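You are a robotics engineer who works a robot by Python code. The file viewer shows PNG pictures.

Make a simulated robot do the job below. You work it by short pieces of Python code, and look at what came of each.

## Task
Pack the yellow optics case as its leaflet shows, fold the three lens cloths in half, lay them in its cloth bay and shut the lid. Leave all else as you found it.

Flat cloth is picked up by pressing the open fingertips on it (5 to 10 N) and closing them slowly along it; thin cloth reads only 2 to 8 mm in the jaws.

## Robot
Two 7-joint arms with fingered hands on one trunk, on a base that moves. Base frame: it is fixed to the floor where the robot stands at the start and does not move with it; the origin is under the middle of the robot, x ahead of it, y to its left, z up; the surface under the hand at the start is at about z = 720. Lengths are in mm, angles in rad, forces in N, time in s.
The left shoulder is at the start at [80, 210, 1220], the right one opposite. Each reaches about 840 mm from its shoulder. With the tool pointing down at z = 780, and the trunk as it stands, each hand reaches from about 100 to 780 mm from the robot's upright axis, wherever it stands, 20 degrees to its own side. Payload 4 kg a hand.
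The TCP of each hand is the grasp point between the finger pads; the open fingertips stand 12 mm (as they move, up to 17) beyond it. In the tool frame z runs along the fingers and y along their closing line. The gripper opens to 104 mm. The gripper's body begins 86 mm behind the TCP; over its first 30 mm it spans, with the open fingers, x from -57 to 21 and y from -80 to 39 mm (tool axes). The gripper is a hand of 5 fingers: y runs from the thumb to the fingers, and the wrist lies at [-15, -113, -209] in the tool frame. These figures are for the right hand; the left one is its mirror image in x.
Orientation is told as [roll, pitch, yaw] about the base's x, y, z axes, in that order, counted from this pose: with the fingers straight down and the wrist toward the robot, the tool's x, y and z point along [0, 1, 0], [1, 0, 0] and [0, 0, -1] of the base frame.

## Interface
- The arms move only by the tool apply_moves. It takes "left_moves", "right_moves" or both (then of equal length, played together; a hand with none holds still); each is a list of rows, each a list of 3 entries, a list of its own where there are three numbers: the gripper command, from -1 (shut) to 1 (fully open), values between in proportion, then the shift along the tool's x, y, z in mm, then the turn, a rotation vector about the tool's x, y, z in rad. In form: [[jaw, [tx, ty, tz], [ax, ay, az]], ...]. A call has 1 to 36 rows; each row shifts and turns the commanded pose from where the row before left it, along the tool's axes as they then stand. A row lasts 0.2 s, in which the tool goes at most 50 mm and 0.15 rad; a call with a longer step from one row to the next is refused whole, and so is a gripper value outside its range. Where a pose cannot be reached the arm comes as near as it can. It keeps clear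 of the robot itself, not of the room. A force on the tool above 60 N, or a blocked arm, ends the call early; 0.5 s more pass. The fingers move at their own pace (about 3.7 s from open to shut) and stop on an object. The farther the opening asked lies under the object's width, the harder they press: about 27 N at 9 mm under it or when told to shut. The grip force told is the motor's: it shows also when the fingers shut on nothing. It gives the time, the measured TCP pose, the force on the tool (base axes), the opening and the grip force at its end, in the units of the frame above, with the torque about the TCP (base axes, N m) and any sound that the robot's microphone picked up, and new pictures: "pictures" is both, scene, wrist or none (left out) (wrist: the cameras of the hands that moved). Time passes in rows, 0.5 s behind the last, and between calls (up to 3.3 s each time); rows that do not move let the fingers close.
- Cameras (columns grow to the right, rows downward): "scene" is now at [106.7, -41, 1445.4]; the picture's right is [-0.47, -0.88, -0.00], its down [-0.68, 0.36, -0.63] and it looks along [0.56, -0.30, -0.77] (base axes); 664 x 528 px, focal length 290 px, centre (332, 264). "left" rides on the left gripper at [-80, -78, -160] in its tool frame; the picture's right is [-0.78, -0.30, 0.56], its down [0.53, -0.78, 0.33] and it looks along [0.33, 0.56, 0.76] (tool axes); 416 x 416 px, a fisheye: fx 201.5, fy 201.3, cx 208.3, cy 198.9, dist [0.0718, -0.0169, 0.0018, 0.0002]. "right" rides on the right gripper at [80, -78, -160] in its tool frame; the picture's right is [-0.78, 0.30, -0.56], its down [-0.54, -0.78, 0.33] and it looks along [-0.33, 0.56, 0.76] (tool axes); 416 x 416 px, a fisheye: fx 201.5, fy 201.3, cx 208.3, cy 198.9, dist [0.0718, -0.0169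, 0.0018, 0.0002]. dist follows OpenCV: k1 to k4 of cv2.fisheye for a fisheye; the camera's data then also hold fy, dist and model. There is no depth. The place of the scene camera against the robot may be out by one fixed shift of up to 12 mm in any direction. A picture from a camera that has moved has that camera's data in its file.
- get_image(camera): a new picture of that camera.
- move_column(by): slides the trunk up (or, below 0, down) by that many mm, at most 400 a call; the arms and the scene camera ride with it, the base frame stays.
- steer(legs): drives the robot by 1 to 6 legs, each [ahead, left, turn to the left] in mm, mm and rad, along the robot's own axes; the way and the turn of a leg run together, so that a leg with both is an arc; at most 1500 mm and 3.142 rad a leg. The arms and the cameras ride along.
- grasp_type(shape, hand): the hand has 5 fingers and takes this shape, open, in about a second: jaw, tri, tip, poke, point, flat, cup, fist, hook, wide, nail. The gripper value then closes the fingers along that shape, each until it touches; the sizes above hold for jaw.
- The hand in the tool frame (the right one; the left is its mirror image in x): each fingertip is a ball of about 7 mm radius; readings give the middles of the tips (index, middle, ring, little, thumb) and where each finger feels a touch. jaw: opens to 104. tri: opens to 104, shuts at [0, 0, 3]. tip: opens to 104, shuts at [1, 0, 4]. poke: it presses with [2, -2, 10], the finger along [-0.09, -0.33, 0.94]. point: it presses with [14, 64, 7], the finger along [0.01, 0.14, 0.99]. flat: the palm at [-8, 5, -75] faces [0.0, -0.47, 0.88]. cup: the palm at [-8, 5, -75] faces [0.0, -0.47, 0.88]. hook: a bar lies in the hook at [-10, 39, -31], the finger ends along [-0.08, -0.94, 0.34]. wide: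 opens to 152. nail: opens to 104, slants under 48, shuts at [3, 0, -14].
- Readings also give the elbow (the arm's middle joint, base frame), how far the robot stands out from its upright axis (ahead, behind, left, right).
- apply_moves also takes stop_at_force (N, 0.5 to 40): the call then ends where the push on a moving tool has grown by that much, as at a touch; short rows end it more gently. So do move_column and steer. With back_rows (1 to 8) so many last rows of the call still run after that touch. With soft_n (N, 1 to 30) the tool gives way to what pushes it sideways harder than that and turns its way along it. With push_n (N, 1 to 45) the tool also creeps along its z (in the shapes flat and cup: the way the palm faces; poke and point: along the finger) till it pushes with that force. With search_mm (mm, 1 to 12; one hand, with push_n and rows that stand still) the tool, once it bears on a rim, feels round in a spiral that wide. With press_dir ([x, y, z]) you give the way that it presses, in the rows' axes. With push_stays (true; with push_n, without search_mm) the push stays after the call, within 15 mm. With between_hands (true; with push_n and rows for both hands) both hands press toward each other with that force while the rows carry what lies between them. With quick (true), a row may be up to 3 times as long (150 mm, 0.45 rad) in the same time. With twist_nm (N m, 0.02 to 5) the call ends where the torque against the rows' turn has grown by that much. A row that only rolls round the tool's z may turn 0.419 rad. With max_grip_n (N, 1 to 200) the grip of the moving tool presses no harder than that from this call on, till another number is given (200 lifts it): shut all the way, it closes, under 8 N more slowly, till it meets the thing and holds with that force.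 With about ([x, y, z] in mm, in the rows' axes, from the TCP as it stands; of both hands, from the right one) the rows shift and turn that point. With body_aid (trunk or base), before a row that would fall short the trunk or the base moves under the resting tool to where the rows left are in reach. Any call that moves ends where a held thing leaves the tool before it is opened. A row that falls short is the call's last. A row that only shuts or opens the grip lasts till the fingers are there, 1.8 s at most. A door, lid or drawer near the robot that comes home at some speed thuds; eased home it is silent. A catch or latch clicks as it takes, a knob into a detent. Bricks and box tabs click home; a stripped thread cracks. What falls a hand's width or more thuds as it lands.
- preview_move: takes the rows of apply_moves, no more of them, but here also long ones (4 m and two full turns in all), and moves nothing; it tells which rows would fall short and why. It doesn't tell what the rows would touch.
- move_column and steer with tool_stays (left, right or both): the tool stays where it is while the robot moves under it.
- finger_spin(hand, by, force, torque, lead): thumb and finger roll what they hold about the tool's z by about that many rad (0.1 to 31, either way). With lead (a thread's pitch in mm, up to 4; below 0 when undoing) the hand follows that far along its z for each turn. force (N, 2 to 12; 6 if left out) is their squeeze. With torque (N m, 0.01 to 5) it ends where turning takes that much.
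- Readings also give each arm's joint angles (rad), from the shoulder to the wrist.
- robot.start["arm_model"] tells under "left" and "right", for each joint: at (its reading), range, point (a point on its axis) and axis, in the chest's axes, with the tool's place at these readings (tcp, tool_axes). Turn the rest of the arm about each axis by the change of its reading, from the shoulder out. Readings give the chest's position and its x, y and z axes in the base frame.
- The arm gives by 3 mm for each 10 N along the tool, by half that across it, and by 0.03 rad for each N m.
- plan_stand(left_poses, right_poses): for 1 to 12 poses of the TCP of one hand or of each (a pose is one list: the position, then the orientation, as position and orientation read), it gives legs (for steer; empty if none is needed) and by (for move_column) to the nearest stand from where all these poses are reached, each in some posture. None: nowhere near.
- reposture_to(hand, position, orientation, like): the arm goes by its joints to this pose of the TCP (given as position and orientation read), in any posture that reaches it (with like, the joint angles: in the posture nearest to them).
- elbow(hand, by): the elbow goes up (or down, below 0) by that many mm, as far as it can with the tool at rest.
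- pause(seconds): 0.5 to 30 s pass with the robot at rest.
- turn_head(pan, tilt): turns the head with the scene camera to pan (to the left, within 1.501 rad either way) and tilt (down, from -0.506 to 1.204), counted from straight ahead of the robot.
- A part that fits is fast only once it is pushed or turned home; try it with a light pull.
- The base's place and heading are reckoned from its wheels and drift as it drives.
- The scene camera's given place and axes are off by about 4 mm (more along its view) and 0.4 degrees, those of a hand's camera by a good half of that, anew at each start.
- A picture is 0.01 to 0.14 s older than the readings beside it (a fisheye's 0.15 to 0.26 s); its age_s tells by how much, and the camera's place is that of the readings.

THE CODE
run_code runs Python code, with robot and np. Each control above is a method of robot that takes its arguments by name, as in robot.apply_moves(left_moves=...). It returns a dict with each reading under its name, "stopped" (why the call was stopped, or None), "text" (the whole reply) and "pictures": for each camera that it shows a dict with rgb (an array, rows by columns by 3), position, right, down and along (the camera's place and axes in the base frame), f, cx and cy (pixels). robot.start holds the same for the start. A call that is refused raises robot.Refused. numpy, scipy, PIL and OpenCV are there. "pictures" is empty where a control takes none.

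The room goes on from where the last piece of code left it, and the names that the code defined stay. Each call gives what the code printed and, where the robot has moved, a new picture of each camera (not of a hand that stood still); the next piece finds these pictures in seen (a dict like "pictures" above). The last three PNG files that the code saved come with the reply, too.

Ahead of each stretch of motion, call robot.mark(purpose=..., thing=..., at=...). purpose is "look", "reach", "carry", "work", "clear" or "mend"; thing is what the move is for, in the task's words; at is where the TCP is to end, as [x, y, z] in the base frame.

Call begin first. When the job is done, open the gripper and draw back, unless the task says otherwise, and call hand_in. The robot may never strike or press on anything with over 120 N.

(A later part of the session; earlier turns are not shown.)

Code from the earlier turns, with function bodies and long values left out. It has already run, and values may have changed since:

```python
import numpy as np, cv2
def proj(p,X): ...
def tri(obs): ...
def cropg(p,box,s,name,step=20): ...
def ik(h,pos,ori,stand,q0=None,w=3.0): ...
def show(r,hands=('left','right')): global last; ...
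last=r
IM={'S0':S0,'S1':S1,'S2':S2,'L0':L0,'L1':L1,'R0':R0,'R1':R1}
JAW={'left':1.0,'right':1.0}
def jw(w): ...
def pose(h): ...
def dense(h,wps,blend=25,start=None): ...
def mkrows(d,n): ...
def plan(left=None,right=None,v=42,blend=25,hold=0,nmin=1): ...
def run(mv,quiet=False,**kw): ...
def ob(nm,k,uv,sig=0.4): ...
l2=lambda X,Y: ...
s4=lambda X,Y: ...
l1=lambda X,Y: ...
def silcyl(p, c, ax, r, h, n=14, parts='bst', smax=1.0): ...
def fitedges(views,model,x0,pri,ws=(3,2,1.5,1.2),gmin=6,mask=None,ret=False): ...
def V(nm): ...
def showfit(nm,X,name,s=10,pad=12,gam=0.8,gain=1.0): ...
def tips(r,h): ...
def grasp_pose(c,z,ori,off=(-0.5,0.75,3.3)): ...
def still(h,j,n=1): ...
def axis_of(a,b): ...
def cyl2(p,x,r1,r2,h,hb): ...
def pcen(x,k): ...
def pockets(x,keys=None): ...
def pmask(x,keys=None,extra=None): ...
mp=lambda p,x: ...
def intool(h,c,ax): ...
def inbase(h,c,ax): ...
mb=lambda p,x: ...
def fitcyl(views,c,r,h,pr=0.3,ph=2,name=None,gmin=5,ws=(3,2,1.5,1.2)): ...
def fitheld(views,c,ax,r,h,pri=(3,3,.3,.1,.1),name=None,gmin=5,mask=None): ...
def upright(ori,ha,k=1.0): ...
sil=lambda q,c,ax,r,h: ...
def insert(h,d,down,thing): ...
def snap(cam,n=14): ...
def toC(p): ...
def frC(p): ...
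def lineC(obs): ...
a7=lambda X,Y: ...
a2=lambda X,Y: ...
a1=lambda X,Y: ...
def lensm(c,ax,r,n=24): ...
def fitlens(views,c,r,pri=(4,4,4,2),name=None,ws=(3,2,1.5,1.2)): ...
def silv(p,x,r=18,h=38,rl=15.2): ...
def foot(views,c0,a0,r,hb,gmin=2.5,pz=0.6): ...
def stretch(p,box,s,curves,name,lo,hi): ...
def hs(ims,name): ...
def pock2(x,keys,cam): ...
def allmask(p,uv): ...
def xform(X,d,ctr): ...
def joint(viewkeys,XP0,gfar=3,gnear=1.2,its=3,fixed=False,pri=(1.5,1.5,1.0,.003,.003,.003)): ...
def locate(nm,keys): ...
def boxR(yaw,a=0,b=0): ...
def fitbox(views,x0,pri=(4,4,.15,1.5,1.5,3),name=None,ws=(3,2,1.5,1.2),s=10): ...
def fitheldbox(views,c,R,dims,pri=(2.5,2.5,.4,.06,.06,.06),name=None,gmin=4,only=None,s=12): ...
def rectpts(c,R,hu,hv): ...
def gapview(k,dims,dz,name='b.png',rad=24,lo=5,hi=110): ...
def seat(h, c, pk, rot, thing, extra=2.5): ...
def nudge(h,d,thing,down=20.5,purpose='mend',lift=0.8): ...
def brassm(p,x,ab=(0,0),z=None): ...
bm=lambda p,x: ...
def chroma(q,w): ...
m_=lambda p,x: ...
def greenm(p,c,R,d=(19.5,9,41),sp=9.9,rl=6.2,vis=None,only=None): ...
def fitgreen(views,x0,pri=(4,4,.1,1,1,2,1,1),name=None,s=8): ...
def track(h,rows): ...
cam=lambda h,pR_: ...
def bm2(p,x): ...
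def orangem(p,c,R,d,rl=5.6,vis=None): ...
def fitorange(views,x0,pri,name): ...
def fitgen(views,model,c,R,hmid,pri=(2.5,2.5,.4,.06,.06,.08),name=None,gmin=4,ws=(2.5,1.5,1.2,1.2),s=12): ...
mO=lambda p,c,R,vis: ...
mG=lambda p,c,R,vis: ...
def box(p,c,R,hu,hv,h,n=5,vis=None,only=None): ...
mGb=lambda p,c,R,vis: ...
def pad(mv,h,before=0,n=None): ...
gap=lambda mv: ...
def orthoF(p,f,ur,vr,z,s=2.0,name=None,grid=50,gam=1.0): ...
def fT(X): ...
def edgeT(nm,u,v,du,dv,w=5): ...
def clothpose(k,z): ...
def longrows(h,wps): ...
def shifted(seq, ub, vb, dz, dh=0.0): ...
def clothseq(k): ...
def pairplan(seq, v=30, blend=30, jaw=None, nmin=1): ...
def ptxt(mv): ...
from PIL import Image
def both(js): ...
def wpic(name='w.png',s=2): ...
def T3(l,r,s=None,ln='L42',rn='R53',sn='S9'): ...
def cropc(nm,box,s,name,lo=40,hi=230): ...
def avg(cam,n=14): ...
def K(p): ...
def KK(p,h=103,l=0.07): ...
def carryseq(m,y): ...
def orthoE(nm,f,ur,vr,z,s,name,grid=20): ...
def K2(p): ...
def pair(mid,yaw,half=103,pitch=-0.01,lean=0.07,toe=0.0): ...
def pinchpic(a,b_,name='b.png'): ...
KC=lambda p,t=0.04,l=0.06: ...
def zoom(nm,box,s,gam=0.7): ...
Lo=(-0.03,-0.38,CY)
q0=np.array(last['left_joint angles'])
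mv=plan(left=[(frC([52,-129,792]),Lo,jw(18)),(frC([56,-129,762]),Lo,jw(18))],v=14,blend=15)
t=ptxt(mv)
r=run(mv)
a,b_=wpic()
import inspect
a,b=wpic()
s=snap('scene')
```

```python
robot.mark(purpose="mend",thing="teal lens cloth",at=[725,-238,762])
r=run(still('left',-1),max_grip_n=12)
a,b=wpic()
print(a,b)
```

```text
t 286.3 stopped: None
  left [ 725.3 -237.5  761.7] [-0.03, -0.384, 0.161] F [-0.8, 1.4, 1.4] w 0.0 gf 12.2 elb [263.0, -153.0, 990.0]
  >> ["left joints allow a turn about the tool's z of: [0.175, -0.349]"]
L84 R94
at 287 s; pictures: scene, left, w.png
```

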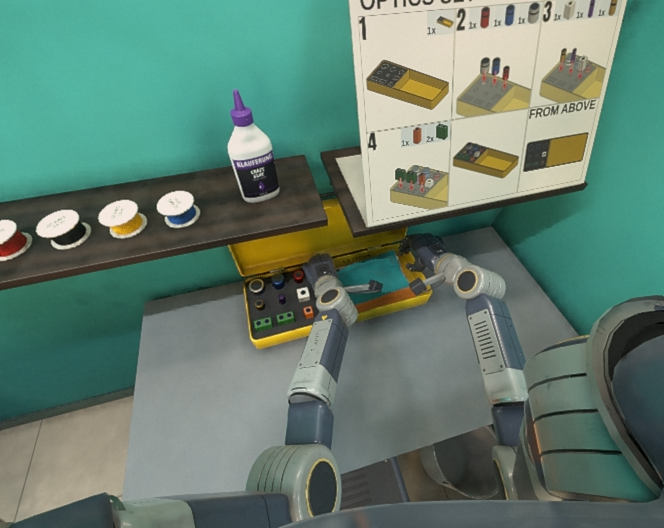

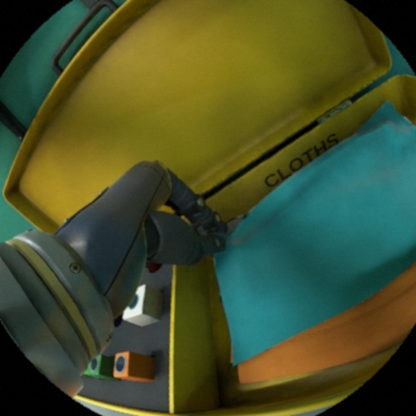

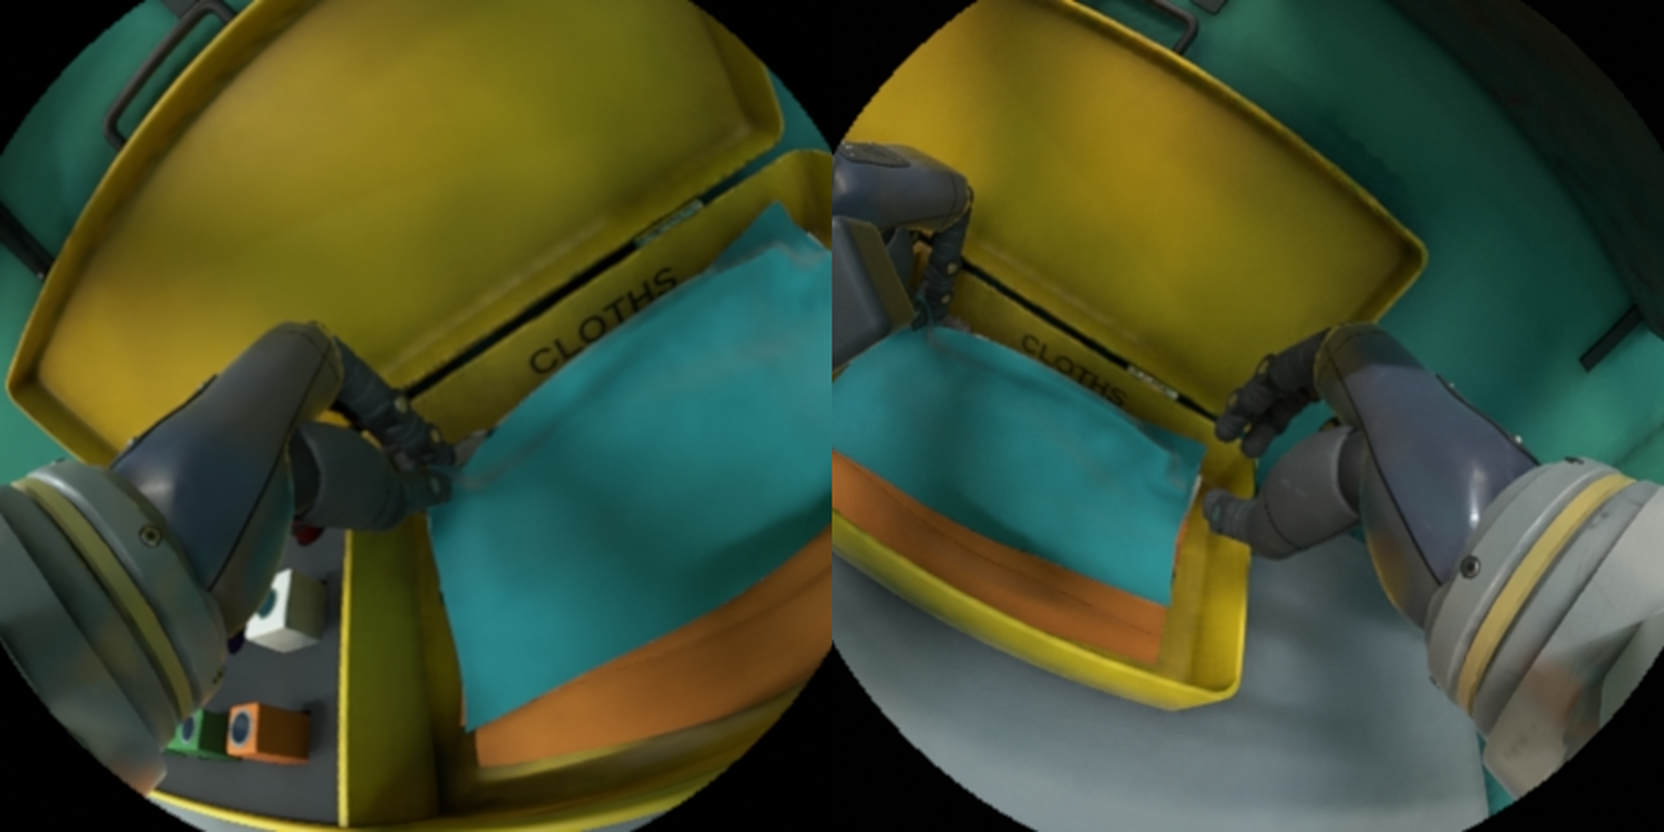

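```python
A=zoom('L84',(180,190,280,290),7); B=zoom('R94',(0,110,100,210),7)
Image.fromarray(np.hstack([A,B])).save('z.png')
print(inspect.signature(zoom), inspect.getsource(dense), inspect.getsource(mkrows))
mv=plan(left=[(frC([48,-133,790]),(-0.04,-0.36,0.16),-1),(frC([35,-140,815]),(-0.05,-0.33,0.16),-1)],v=14,blend=10)
print(ptxt(mv))
mv2=dict(mv); mv2['right_moves']=[[JAW['right'],[0,0,0],[0,0,0]]]*len(mv['left_moves']); print(gap(mv2),JAW)
```

```text
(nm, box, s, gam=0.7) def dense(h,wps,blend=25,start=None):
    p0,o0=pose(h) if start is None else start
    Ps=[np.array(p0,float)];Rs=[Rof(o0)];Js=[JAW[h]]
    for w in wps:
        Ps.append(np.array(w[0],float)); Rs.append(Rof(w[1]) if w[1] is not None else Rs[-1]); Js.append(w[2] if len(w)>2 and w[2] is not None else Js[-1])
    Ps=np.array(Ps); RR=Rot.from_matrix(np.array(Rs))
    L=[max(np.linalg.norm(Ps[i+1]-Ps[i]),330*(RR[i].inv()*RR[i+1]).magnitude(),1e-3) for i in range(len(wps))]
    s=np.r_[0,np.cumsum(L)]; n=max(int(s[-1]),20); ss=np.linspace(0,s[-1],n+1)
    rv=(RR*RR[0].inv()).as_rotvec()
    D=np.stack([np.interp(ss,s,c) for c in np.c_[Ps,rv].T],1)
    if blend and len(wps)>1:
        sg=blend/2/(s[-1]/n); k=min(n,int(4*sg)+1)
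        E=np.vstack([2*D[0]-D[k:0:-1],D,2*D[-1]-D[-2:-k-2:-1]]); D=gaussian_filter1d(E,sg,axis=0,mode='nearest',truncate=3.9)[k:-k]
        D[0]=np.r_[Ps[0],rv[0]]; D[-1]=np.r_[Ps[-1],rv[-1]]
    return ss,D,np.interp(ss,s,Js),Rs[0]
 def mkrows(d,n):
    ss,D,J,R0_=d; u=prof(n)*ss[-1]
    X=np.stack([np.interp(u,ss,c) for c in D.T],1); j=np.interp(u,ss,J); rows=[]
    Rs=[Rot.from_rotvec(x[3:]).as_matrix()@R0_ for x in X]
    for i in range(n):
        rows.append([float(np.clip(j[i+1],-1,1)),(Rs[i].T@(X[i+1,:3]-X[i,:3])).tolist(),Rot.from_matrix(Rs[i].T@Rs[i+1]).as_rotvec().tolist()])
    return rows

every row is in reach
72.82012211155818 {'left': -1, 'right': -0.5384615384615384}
at 287 s; pictures: scene, z.png
```

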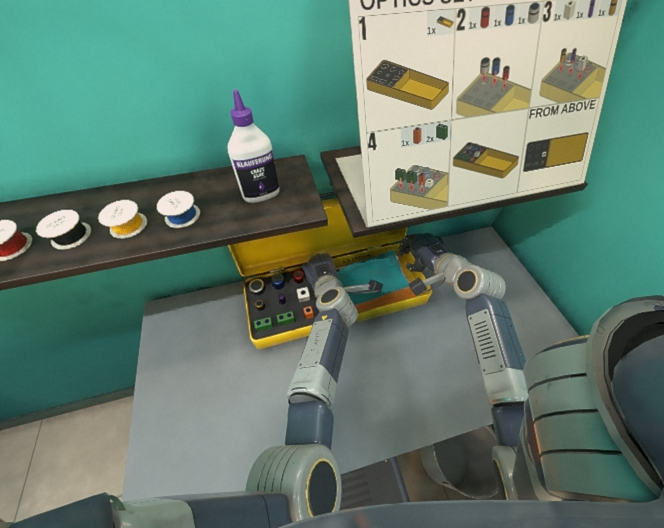

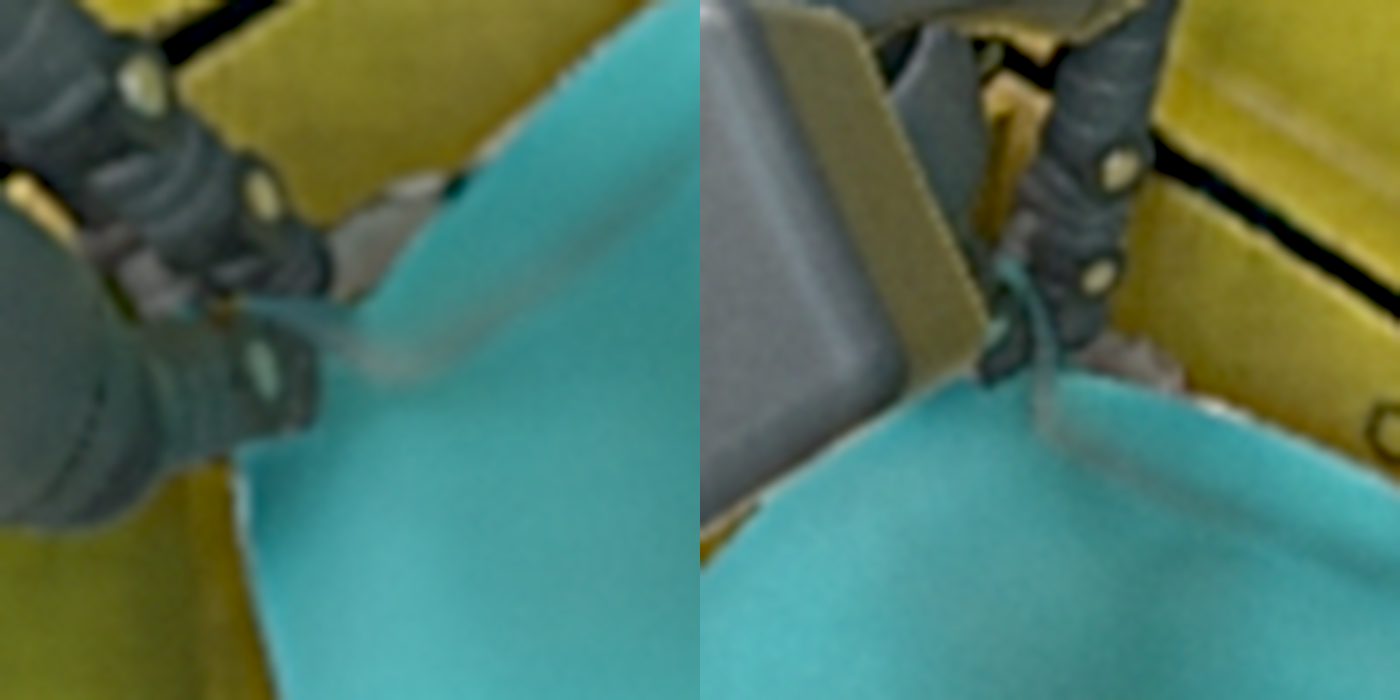

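```python
robot.mark(purpose="mend",thing="teal lens cloth",at=frC([35,-140,815]).round().tolist())
r=run(mv)
a,b=wpic()
print(a,b)
```

```text
t 288.7 stopped: None
  left [ 705.6 -252.2  814.5] [-0.049, -0.333, 0.157] F [-0.3, 2.1, -0.6] w 0.0 gf 12.1 elb [237.0, -181.0, 1010.0]
  >> ["left joints allow a turn about the tool's z of: [0.0, -0.698]"]
L85 R95
at 289 s; pictures: scene, left, w.png
```

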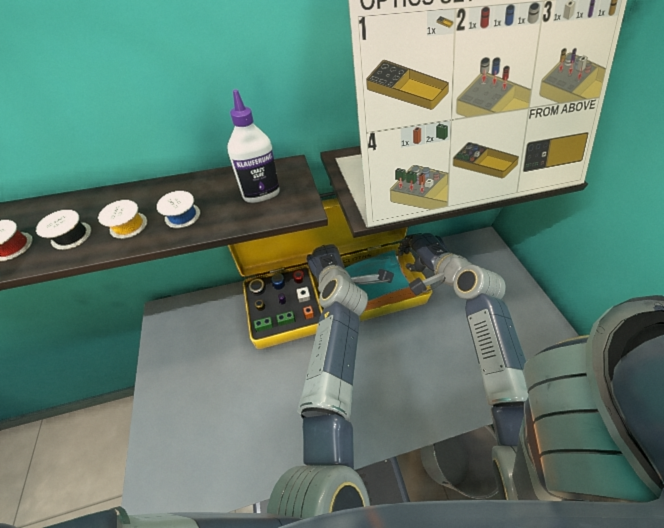

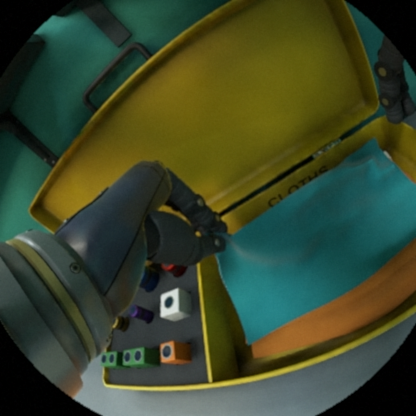

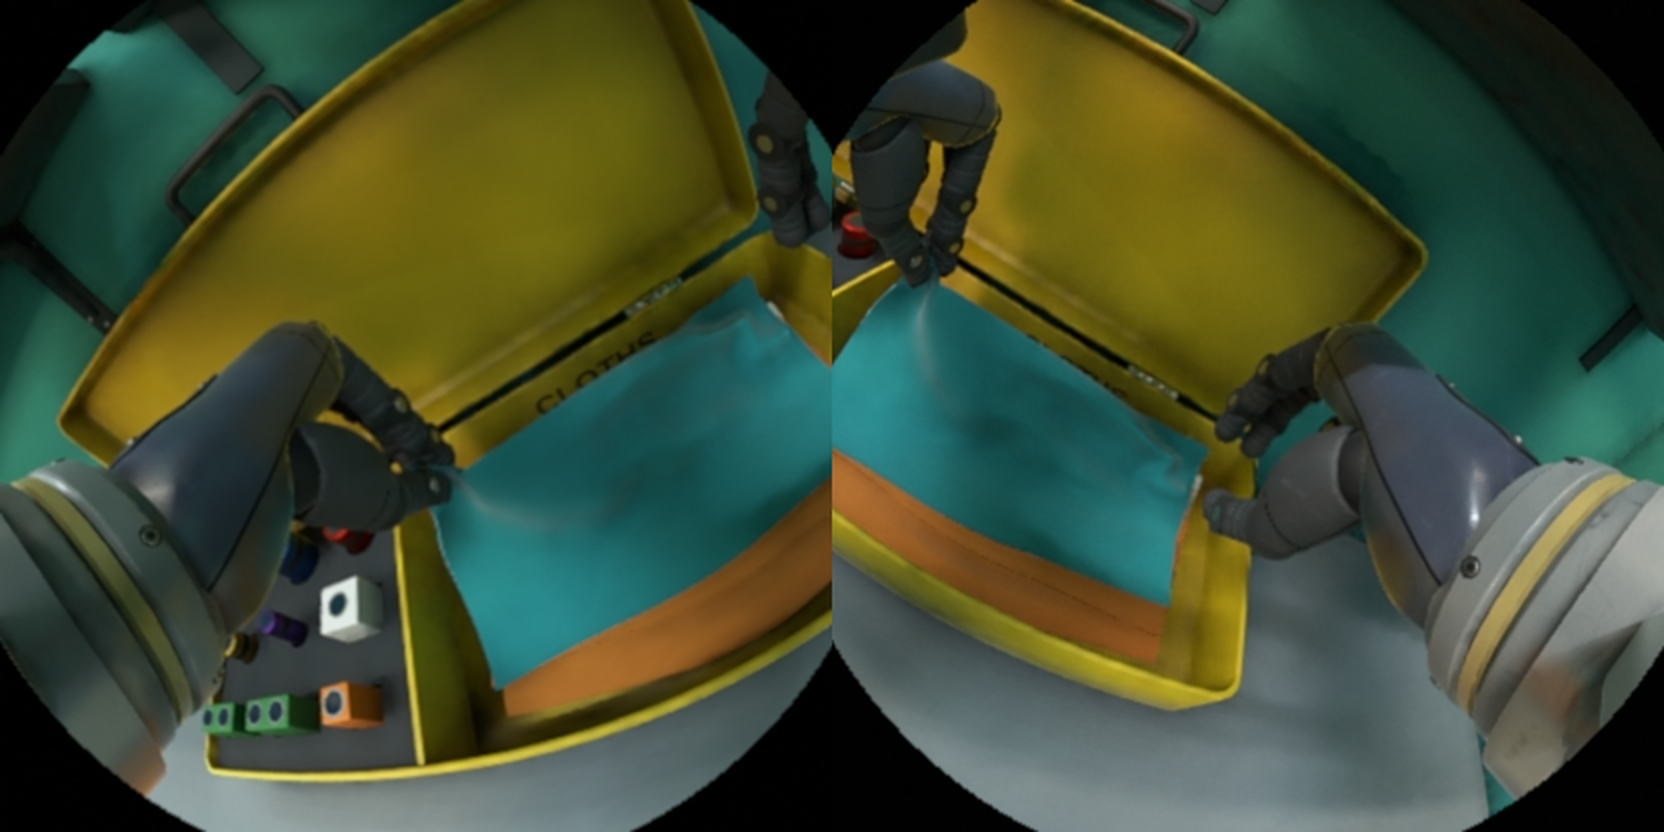

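```python
cropc('L85',(300,110,416,226),8,'a.png',20,150) if False else None
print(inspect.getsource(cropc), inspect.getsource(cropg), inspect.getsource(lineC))
cropg(IM['L85'],(300,115,416,215),10,'a.png')
cropg(IM['R95'],(100,170,216,270),10,'b.png')
```

```text
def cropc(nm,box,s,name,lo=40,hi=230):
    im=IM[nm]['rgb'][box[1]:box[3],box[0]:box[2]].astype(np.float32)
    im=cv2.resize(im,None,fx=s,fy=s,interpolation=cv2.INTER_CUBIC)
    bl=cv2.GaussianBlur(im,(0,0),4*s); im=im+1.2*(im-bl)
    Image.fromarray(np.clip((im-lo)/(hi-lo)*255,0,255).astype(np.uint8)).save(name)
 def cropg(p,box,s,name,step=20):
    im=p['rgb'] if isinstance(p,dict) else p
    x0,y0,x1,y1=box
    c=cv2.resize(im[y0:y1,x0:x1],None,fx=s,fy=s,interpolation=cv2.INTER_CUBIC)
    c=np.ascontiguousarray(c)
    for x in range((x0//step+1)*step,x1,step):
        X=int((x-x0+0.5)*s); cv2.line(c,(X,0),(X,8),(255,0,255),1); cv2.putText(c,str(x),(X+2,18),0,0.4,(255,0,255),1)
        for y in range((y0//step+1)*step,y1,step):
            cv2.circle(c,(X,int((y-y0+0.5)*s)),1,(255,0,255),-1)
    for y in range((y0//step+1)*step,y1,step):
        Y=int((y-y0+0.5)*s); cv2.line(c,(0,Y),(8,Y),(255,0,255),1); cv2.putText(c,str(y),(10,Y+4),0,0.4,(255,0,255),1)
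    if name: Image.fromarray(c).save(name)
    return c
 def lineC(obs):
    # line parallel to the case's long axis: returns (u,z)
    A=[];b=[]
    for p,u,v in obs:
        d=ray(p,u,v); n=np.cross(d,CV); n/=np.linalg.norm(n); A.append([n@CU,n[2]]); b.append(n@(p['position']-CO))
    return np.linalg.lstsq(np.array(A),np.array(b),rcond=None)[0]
at 289 s; pictures: a.png, b.png
```

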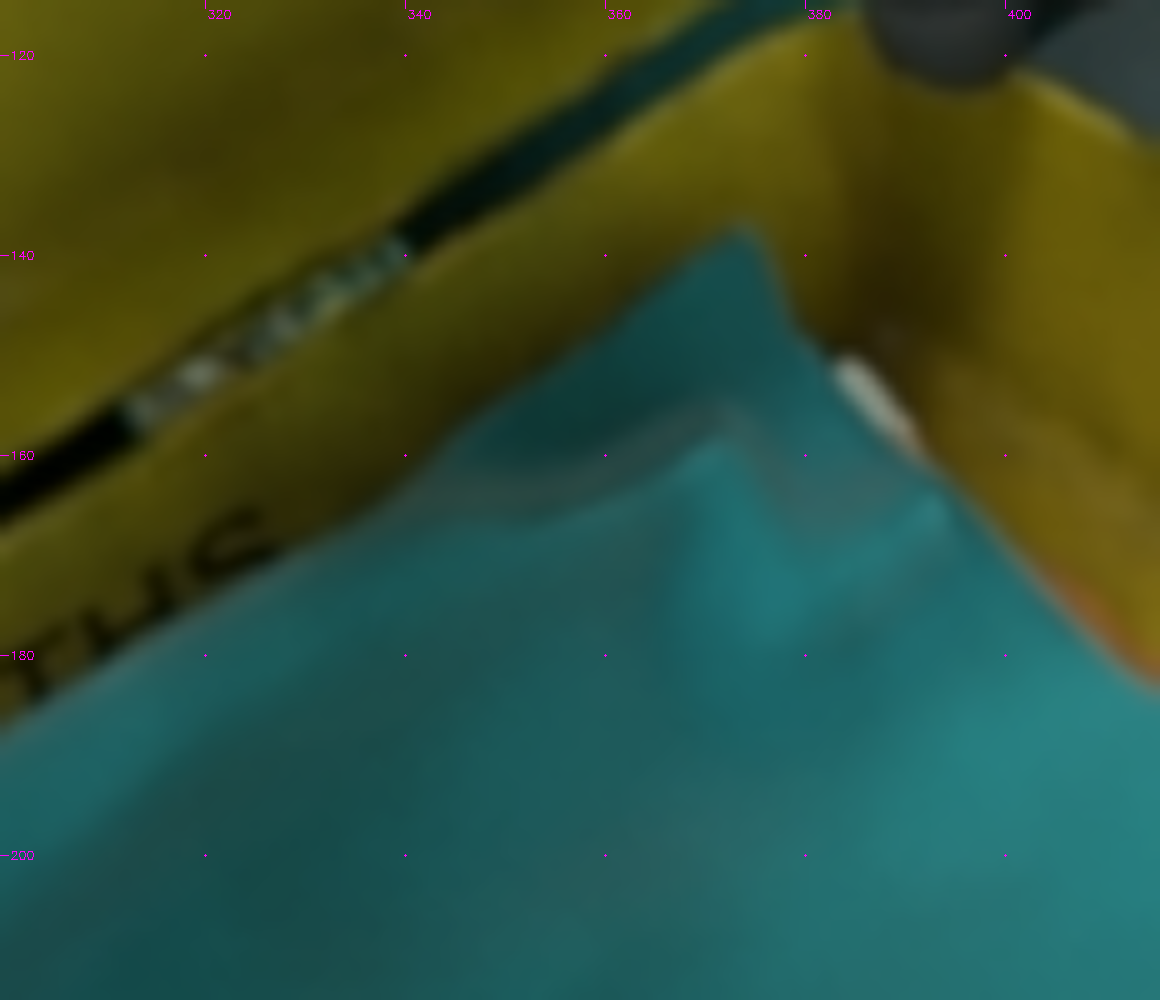

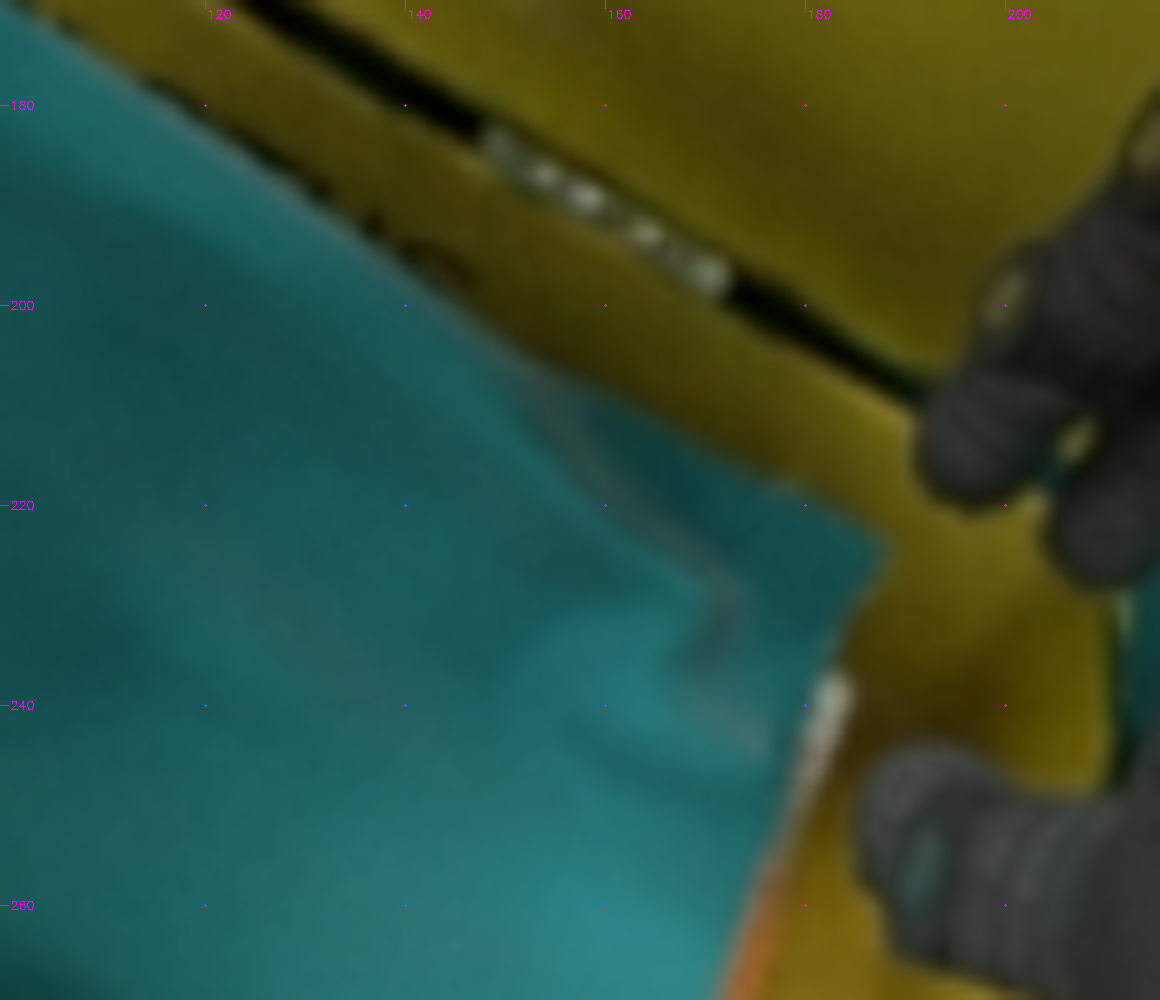

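```python
L,R=V('L85'),V('R95')
print('cams',toC(L['position']).round(),toC(R['position']).round())
for nm,l,r_ in [('bulge',(371,157),(172,229)),('F',(374,137),(188,224)),('foldend',(393,164),(177,245)),('white',(384,151),(183,238))]:
    X,e=tri([(L,*l),(R,*r_)]); print(nm,toC(X).round(),e)
X,e=tri([(L,248.5,344),(V('S14'),0,0)]) if False else (None,None)
P0=frC([35,-140,812]); P1,_=tri([(L,371,157),(R,172,229)])
ims=[]
for p,box in ((L,(200,110,416,300)),(R,(10,110,226,300))):
    s=4
    c=cropg(p,box,s,None)
    for t in np.linspace(0,1,11):
        uv=proj(p,P0+(P1-P0)*t); cv2.circle(c,(int((uv[0]-box[0]+.5)*s),int((uv[1]-box[1]+.5)*s)),2,(255,255,0),-1)
    ims.append(np.clip((c/255.)**0.7*255,0,255).astype(np.uint8))
Image.fromarray(np.hstack(ims)).save('a.png')
s=snap('scene'); cropg(IM[s],(320,225,450,325),9,'b.png'); print(s)
```

```text
cams [ -91. -211.  942.] [-138. -272.  952.]
bulge [  73. -336.  747.] [array([-0. , -0.2]), array([-0.1,  0.1])]
F [  83. -353.  762.] [array([-0. , -0.1]), array([-0.1,  0.1])]
foldend [  46. -349.  747.] [array([-0.2, -1.7]), array([-1.1,  0.9])]
white [  72. -359.  742.] [array([-0., -0.]), array([-0.,  0.])]
S15
at 289 s; pictures: a.png, b.png
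```

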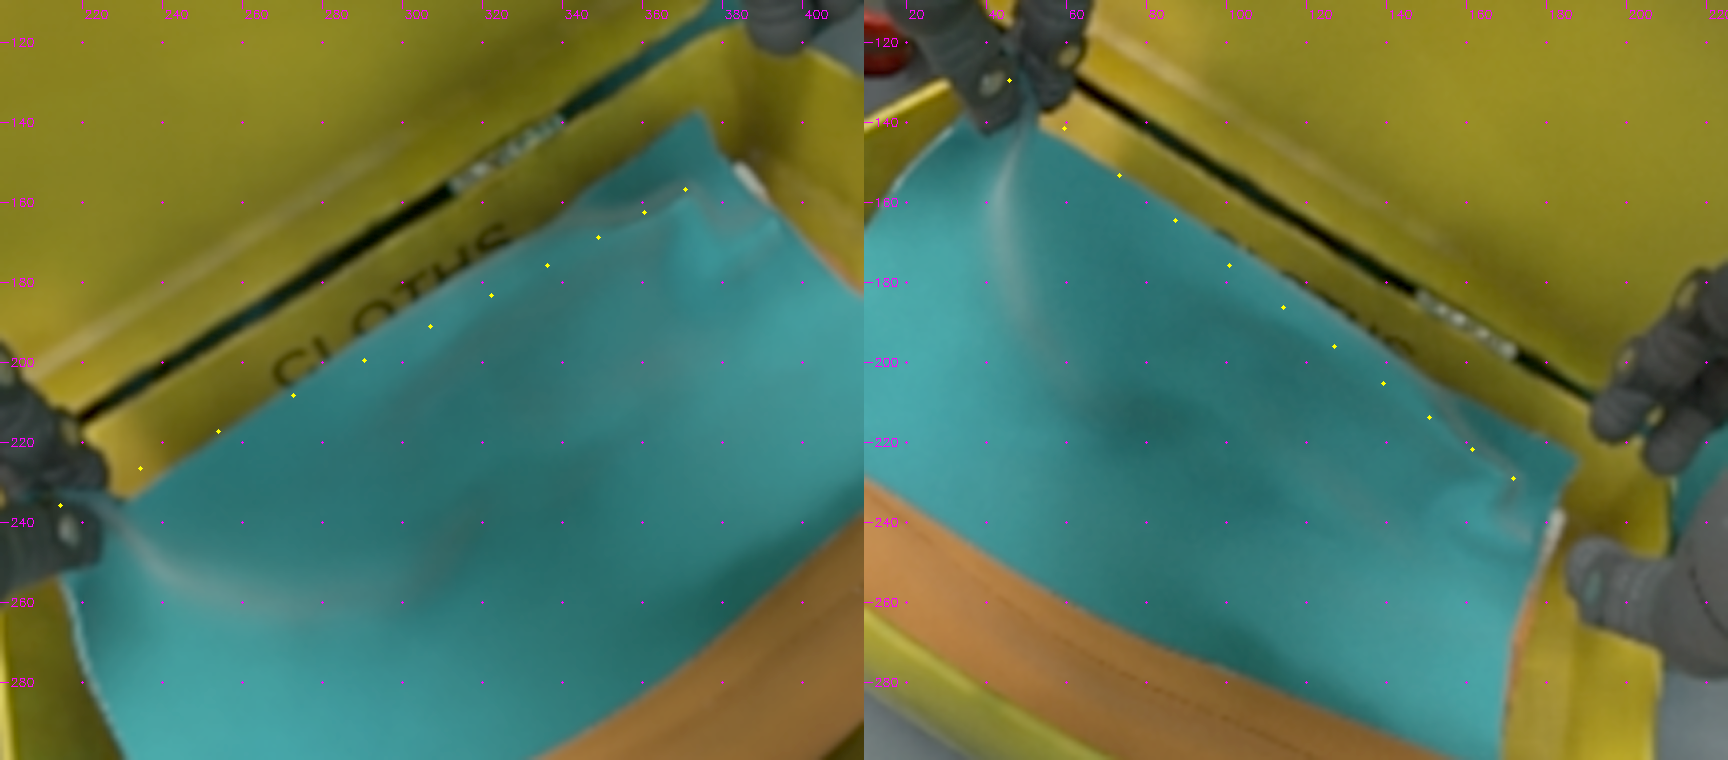

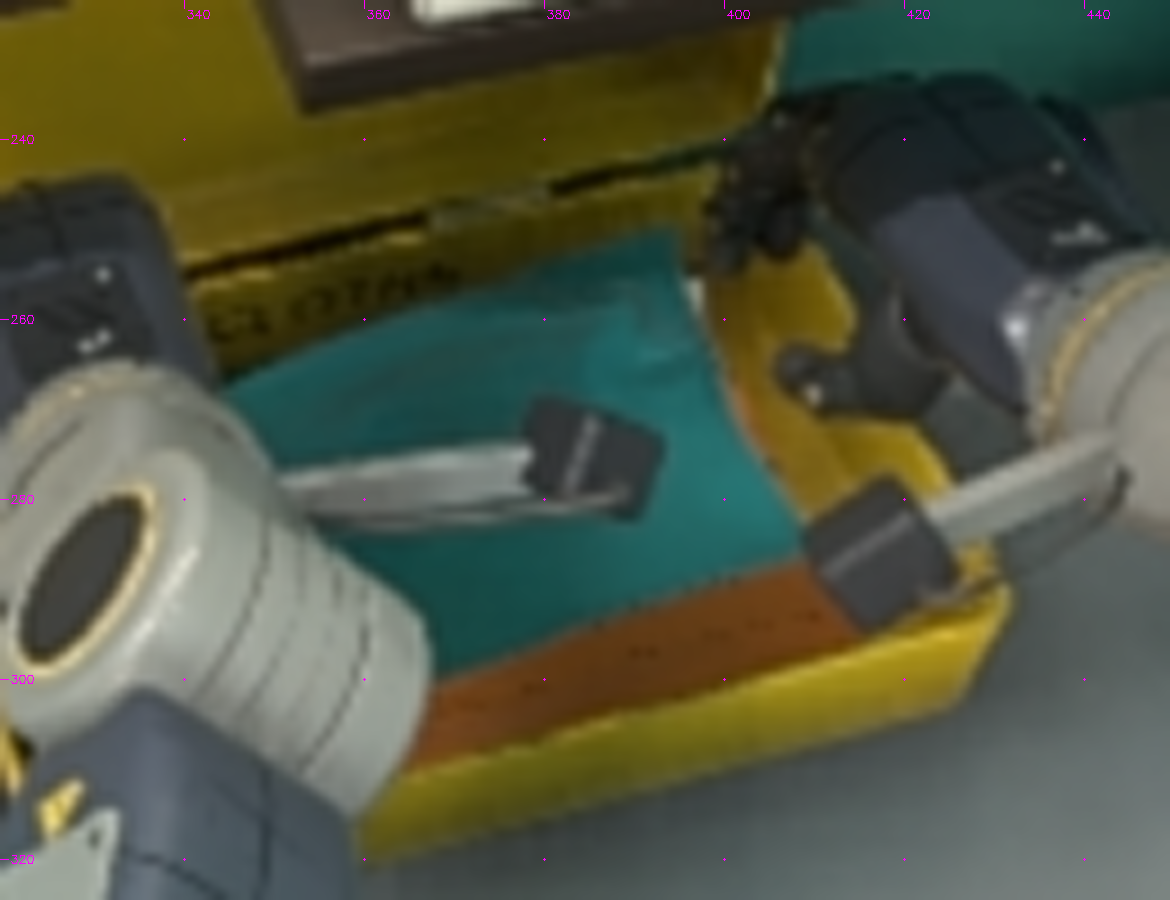

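```python
mv=plan(left=[(frC([-20,-143,858]),(-0.06,-0.28,0.155),-1)],right=[(frC([20,-338,803]),(0.08,-0.32,0.155),jw(24))],v=14)
print(ptxt(mv),gap(mv),len(mv['left_moves']))
robot.mark(purpose="mend",thing="teal lens cloth",at=frC([-20,-143,858]).round().tolist())
if gap(mv)>62 and 'every row' in ptxt(mv):
    r=run(mv)
    a,b=wpic(); print(a,b)
```

```text
every row is in reach 62.03630702557817 8
t 290.8 stopped: None
  left [ 651.7 -264.   858.7] [-0.054, -0.281, 0.157] F [-0.4, 1.8, 0.3] w 0.0 gf 11.6 elb [189.0, -191.0, 1021.0]
  right [ 721.2 -450.7  803.1] [0.079, -0.319, 0.152] F [-1.0, -1.7, 0.5] w 23.7 gf 0.1 elb [254.0, -493.0, 947.0]
  >> ["left joints allow a turn about the tool's z of: [1.571, -1.396]", "right joints allow a turn about the tool's z of: [0.873, -1.047]"]
L86 R96
at 291 s; pictures: scene, right, left, w.png
```

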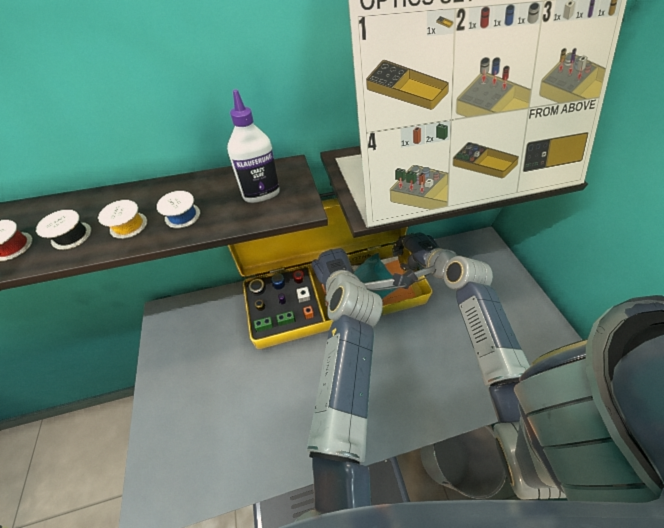

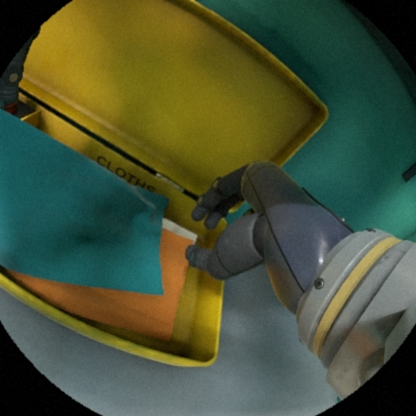

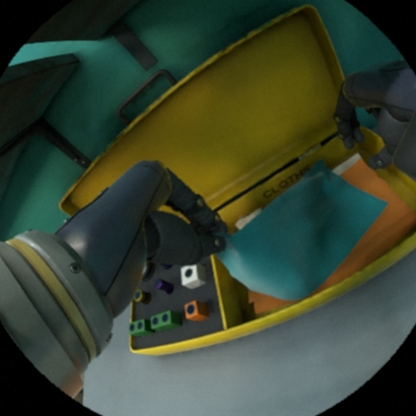

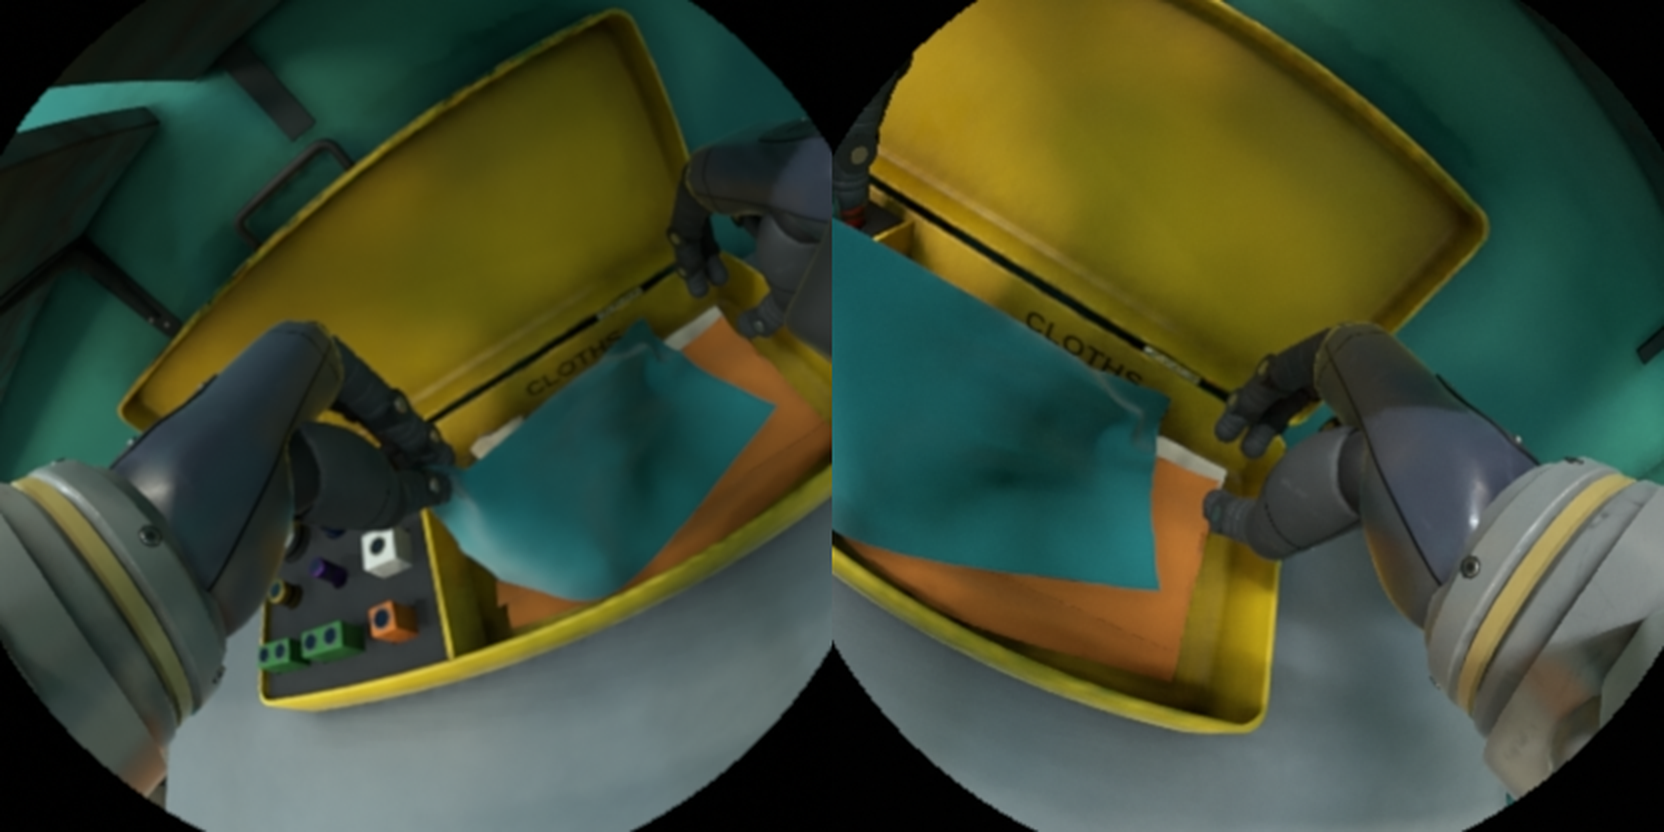

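```python
g=lambda c:np.clip((c/255.)**0.7*255,0,255).astype(np.uint8)
Image.fromarray(g(cropg(IM['L86'],(280,140,400,240),10,None))).save('a.png')
Image.fromarray(g(cropg(IM['R96'],(90,160,210,305),8,None))).save('b.png')
s=snap('scene'); Image.fromarray(g(cropg(IM[s],(320,225,450,325),9,None))).save('c.png'); print(s)
```

```text
S16
at 291 s; pictures: a.png, b.png, c.png
```

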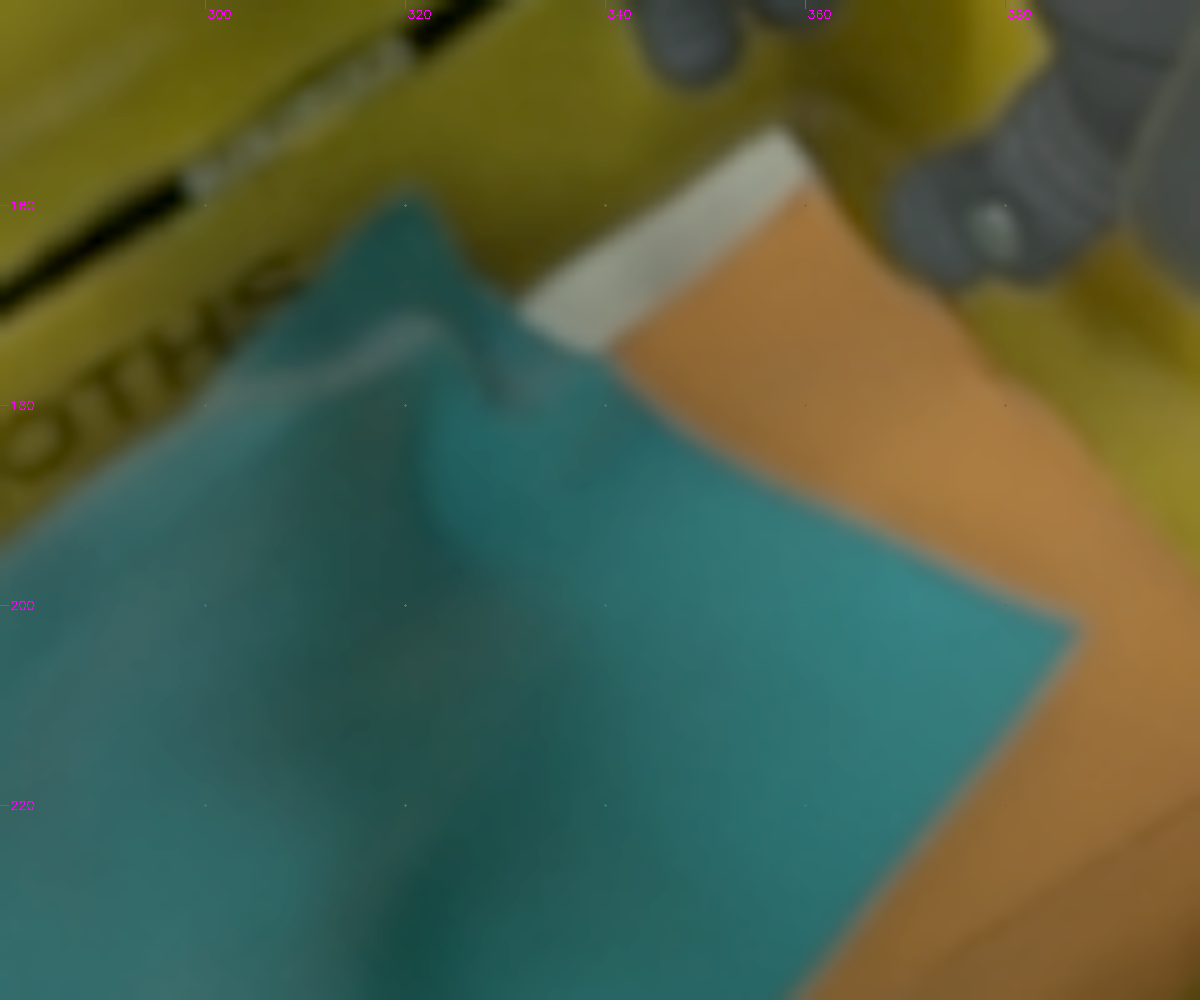

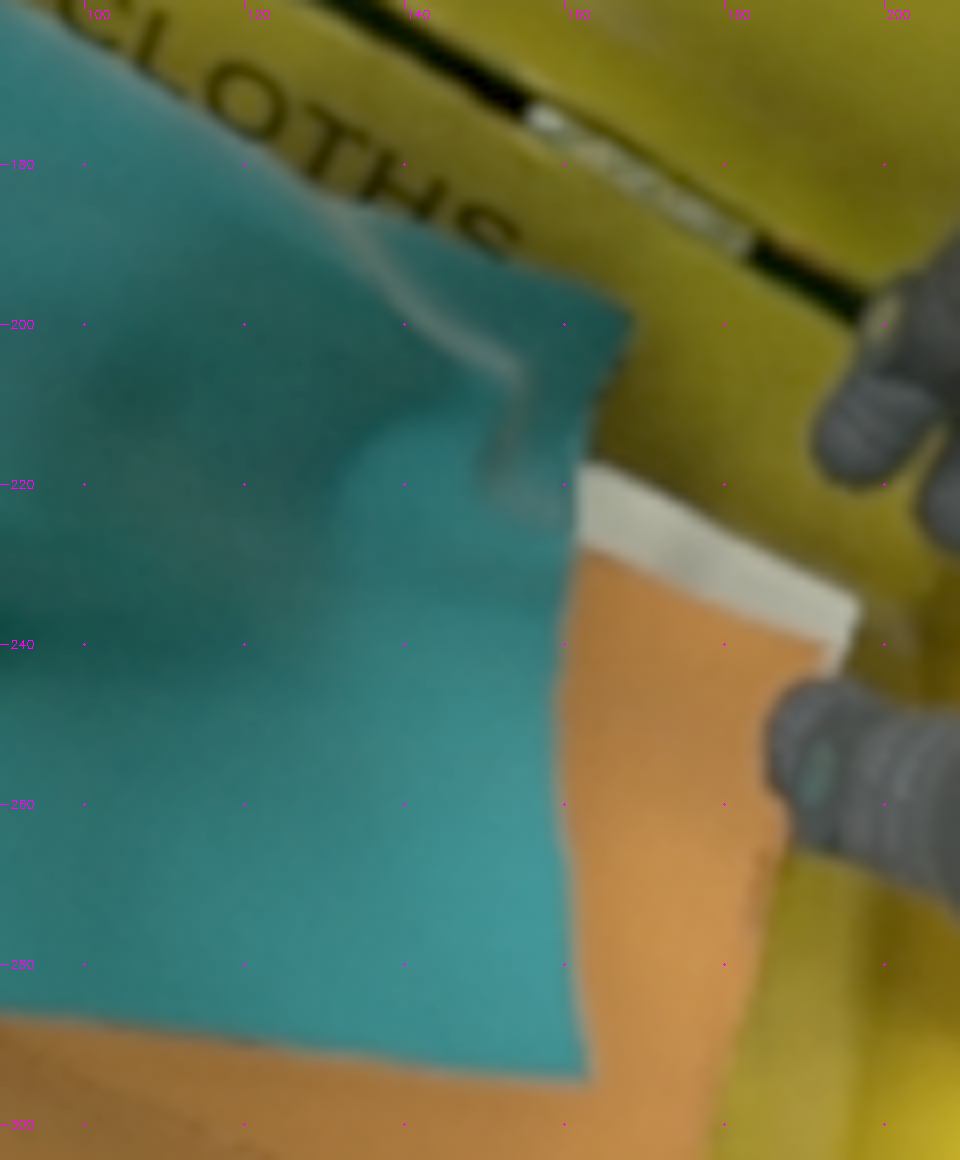

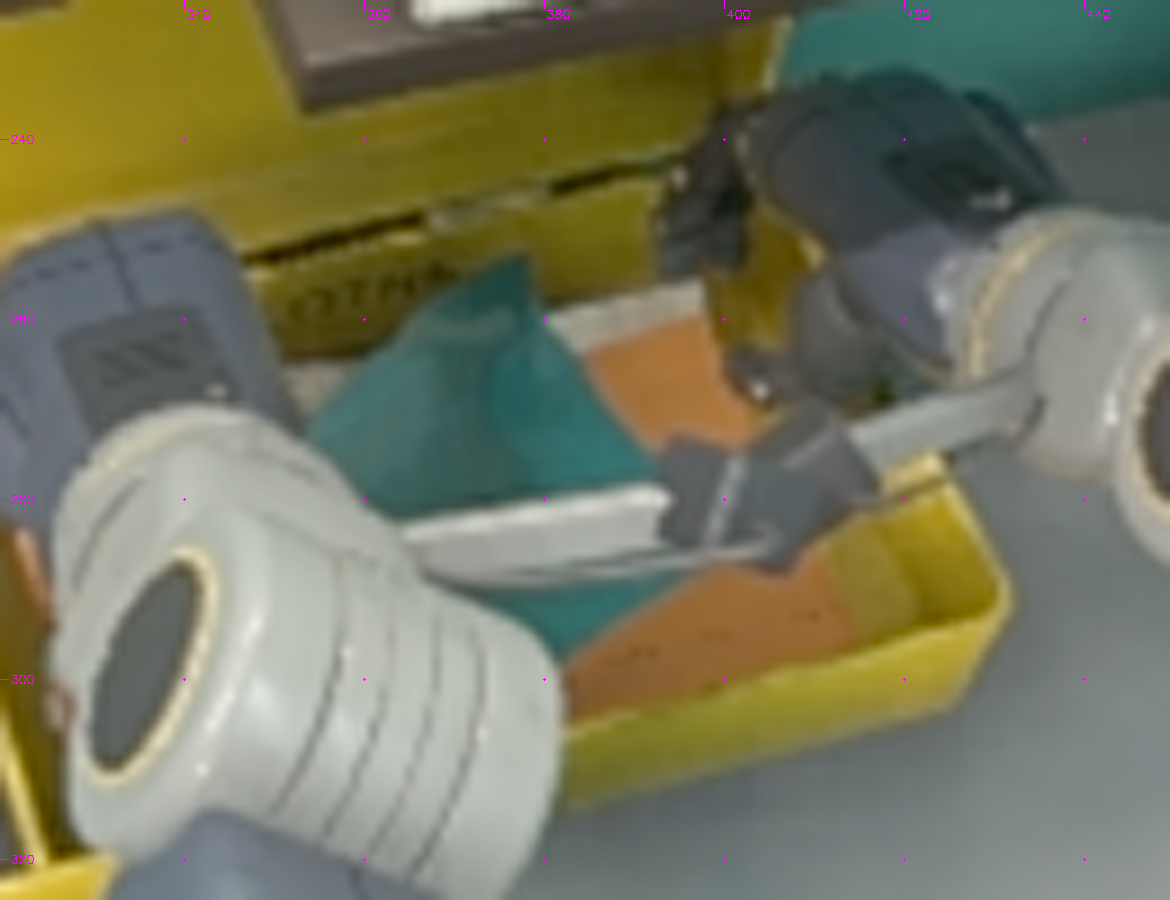

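```python
L,R,S=V('L86'),V('R96'),V('S16')
print('cams',toC(L['position']).round(),toC(R['position']).round(),toC(S['position']).round())
P={}
for nm,l,r_ in [('bulge',(322,172),(154,206)),('F',(320.5,157),(168.5,198.5)),('foldend',(339,175.5),(161,226)),('valley',(331,179),(151,220)),('white',(357.5,152),(197,235)),('orange',(361,158),(193,240.5)),('N',(388,202),(163.5,294.5)),('cross',(301,178),(131,185))]:
    X,e=tri([(L,*l),(R,*r_)]); P[nm]=X; print(nm,toC(X).round(),e,proj(S,X).round(1))
pl=pose('left')[0]
for k in P: print(k,np.linalg.norm(P[k]-pl).round())
print(np.linalg.norm(P['N']-P['foldend']),np.linalg.norm(P['F']-P['foldend']),np.linalg.norm(P['N']-P['bulge']))
Image.fromarray(np.hstack([g(cropg(IM['L86'],(200,130,416,330),4,None)),g(cropg(IM['R96'],(0,100,216,300),4,None))])).save('a.png')
```

```text
cams [-140. -214.  993.] [-108. -272.  937.] [-381.  -26. 1444.]
bulge [  70. -291.  753.] [array([-0.1, -0.3]), array([-0.3,  0.3])] [375.4 259.5]
F [  90. -303.  760.] [array([0.1, 0.5]), array([ 0.5, -0.4])] [377.2 251.9]
foldend [  56. -311.  742.] [array([-0.2, -0.5]), array([-0.5,  0.5])] [382.9 263.9]
valley [  55. -296.  745.] [array([0., 0.]), array([ 0., -0.])] [378.5 264.6]
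white [  75. -363.  740.] [array([0., 0.]), array([ 0., -0.])] [396.6 255.4]
orange [  59. -358.  743.] [array([-0.1, -0.4]), array([-0.3,  0.3])] [397.1 259.2]
N [ -17. -345.  722.] [array([0., 0.]), array([ 0., -0.])] [402.5 284.6]
cross [  61. -255.  774.] [array([0.2, 0.5]), array([ 0.5, -0.5])] [365.6 260.2]
bulge 203.0
F 218.0
foldend 218.0
valley 204.0
white 268.0
orange 256.0
N 244.0
cross 162.0
82.74750642991998 39.443292696801876 106.92597708992758
at 291 s; pictures: a.png
```

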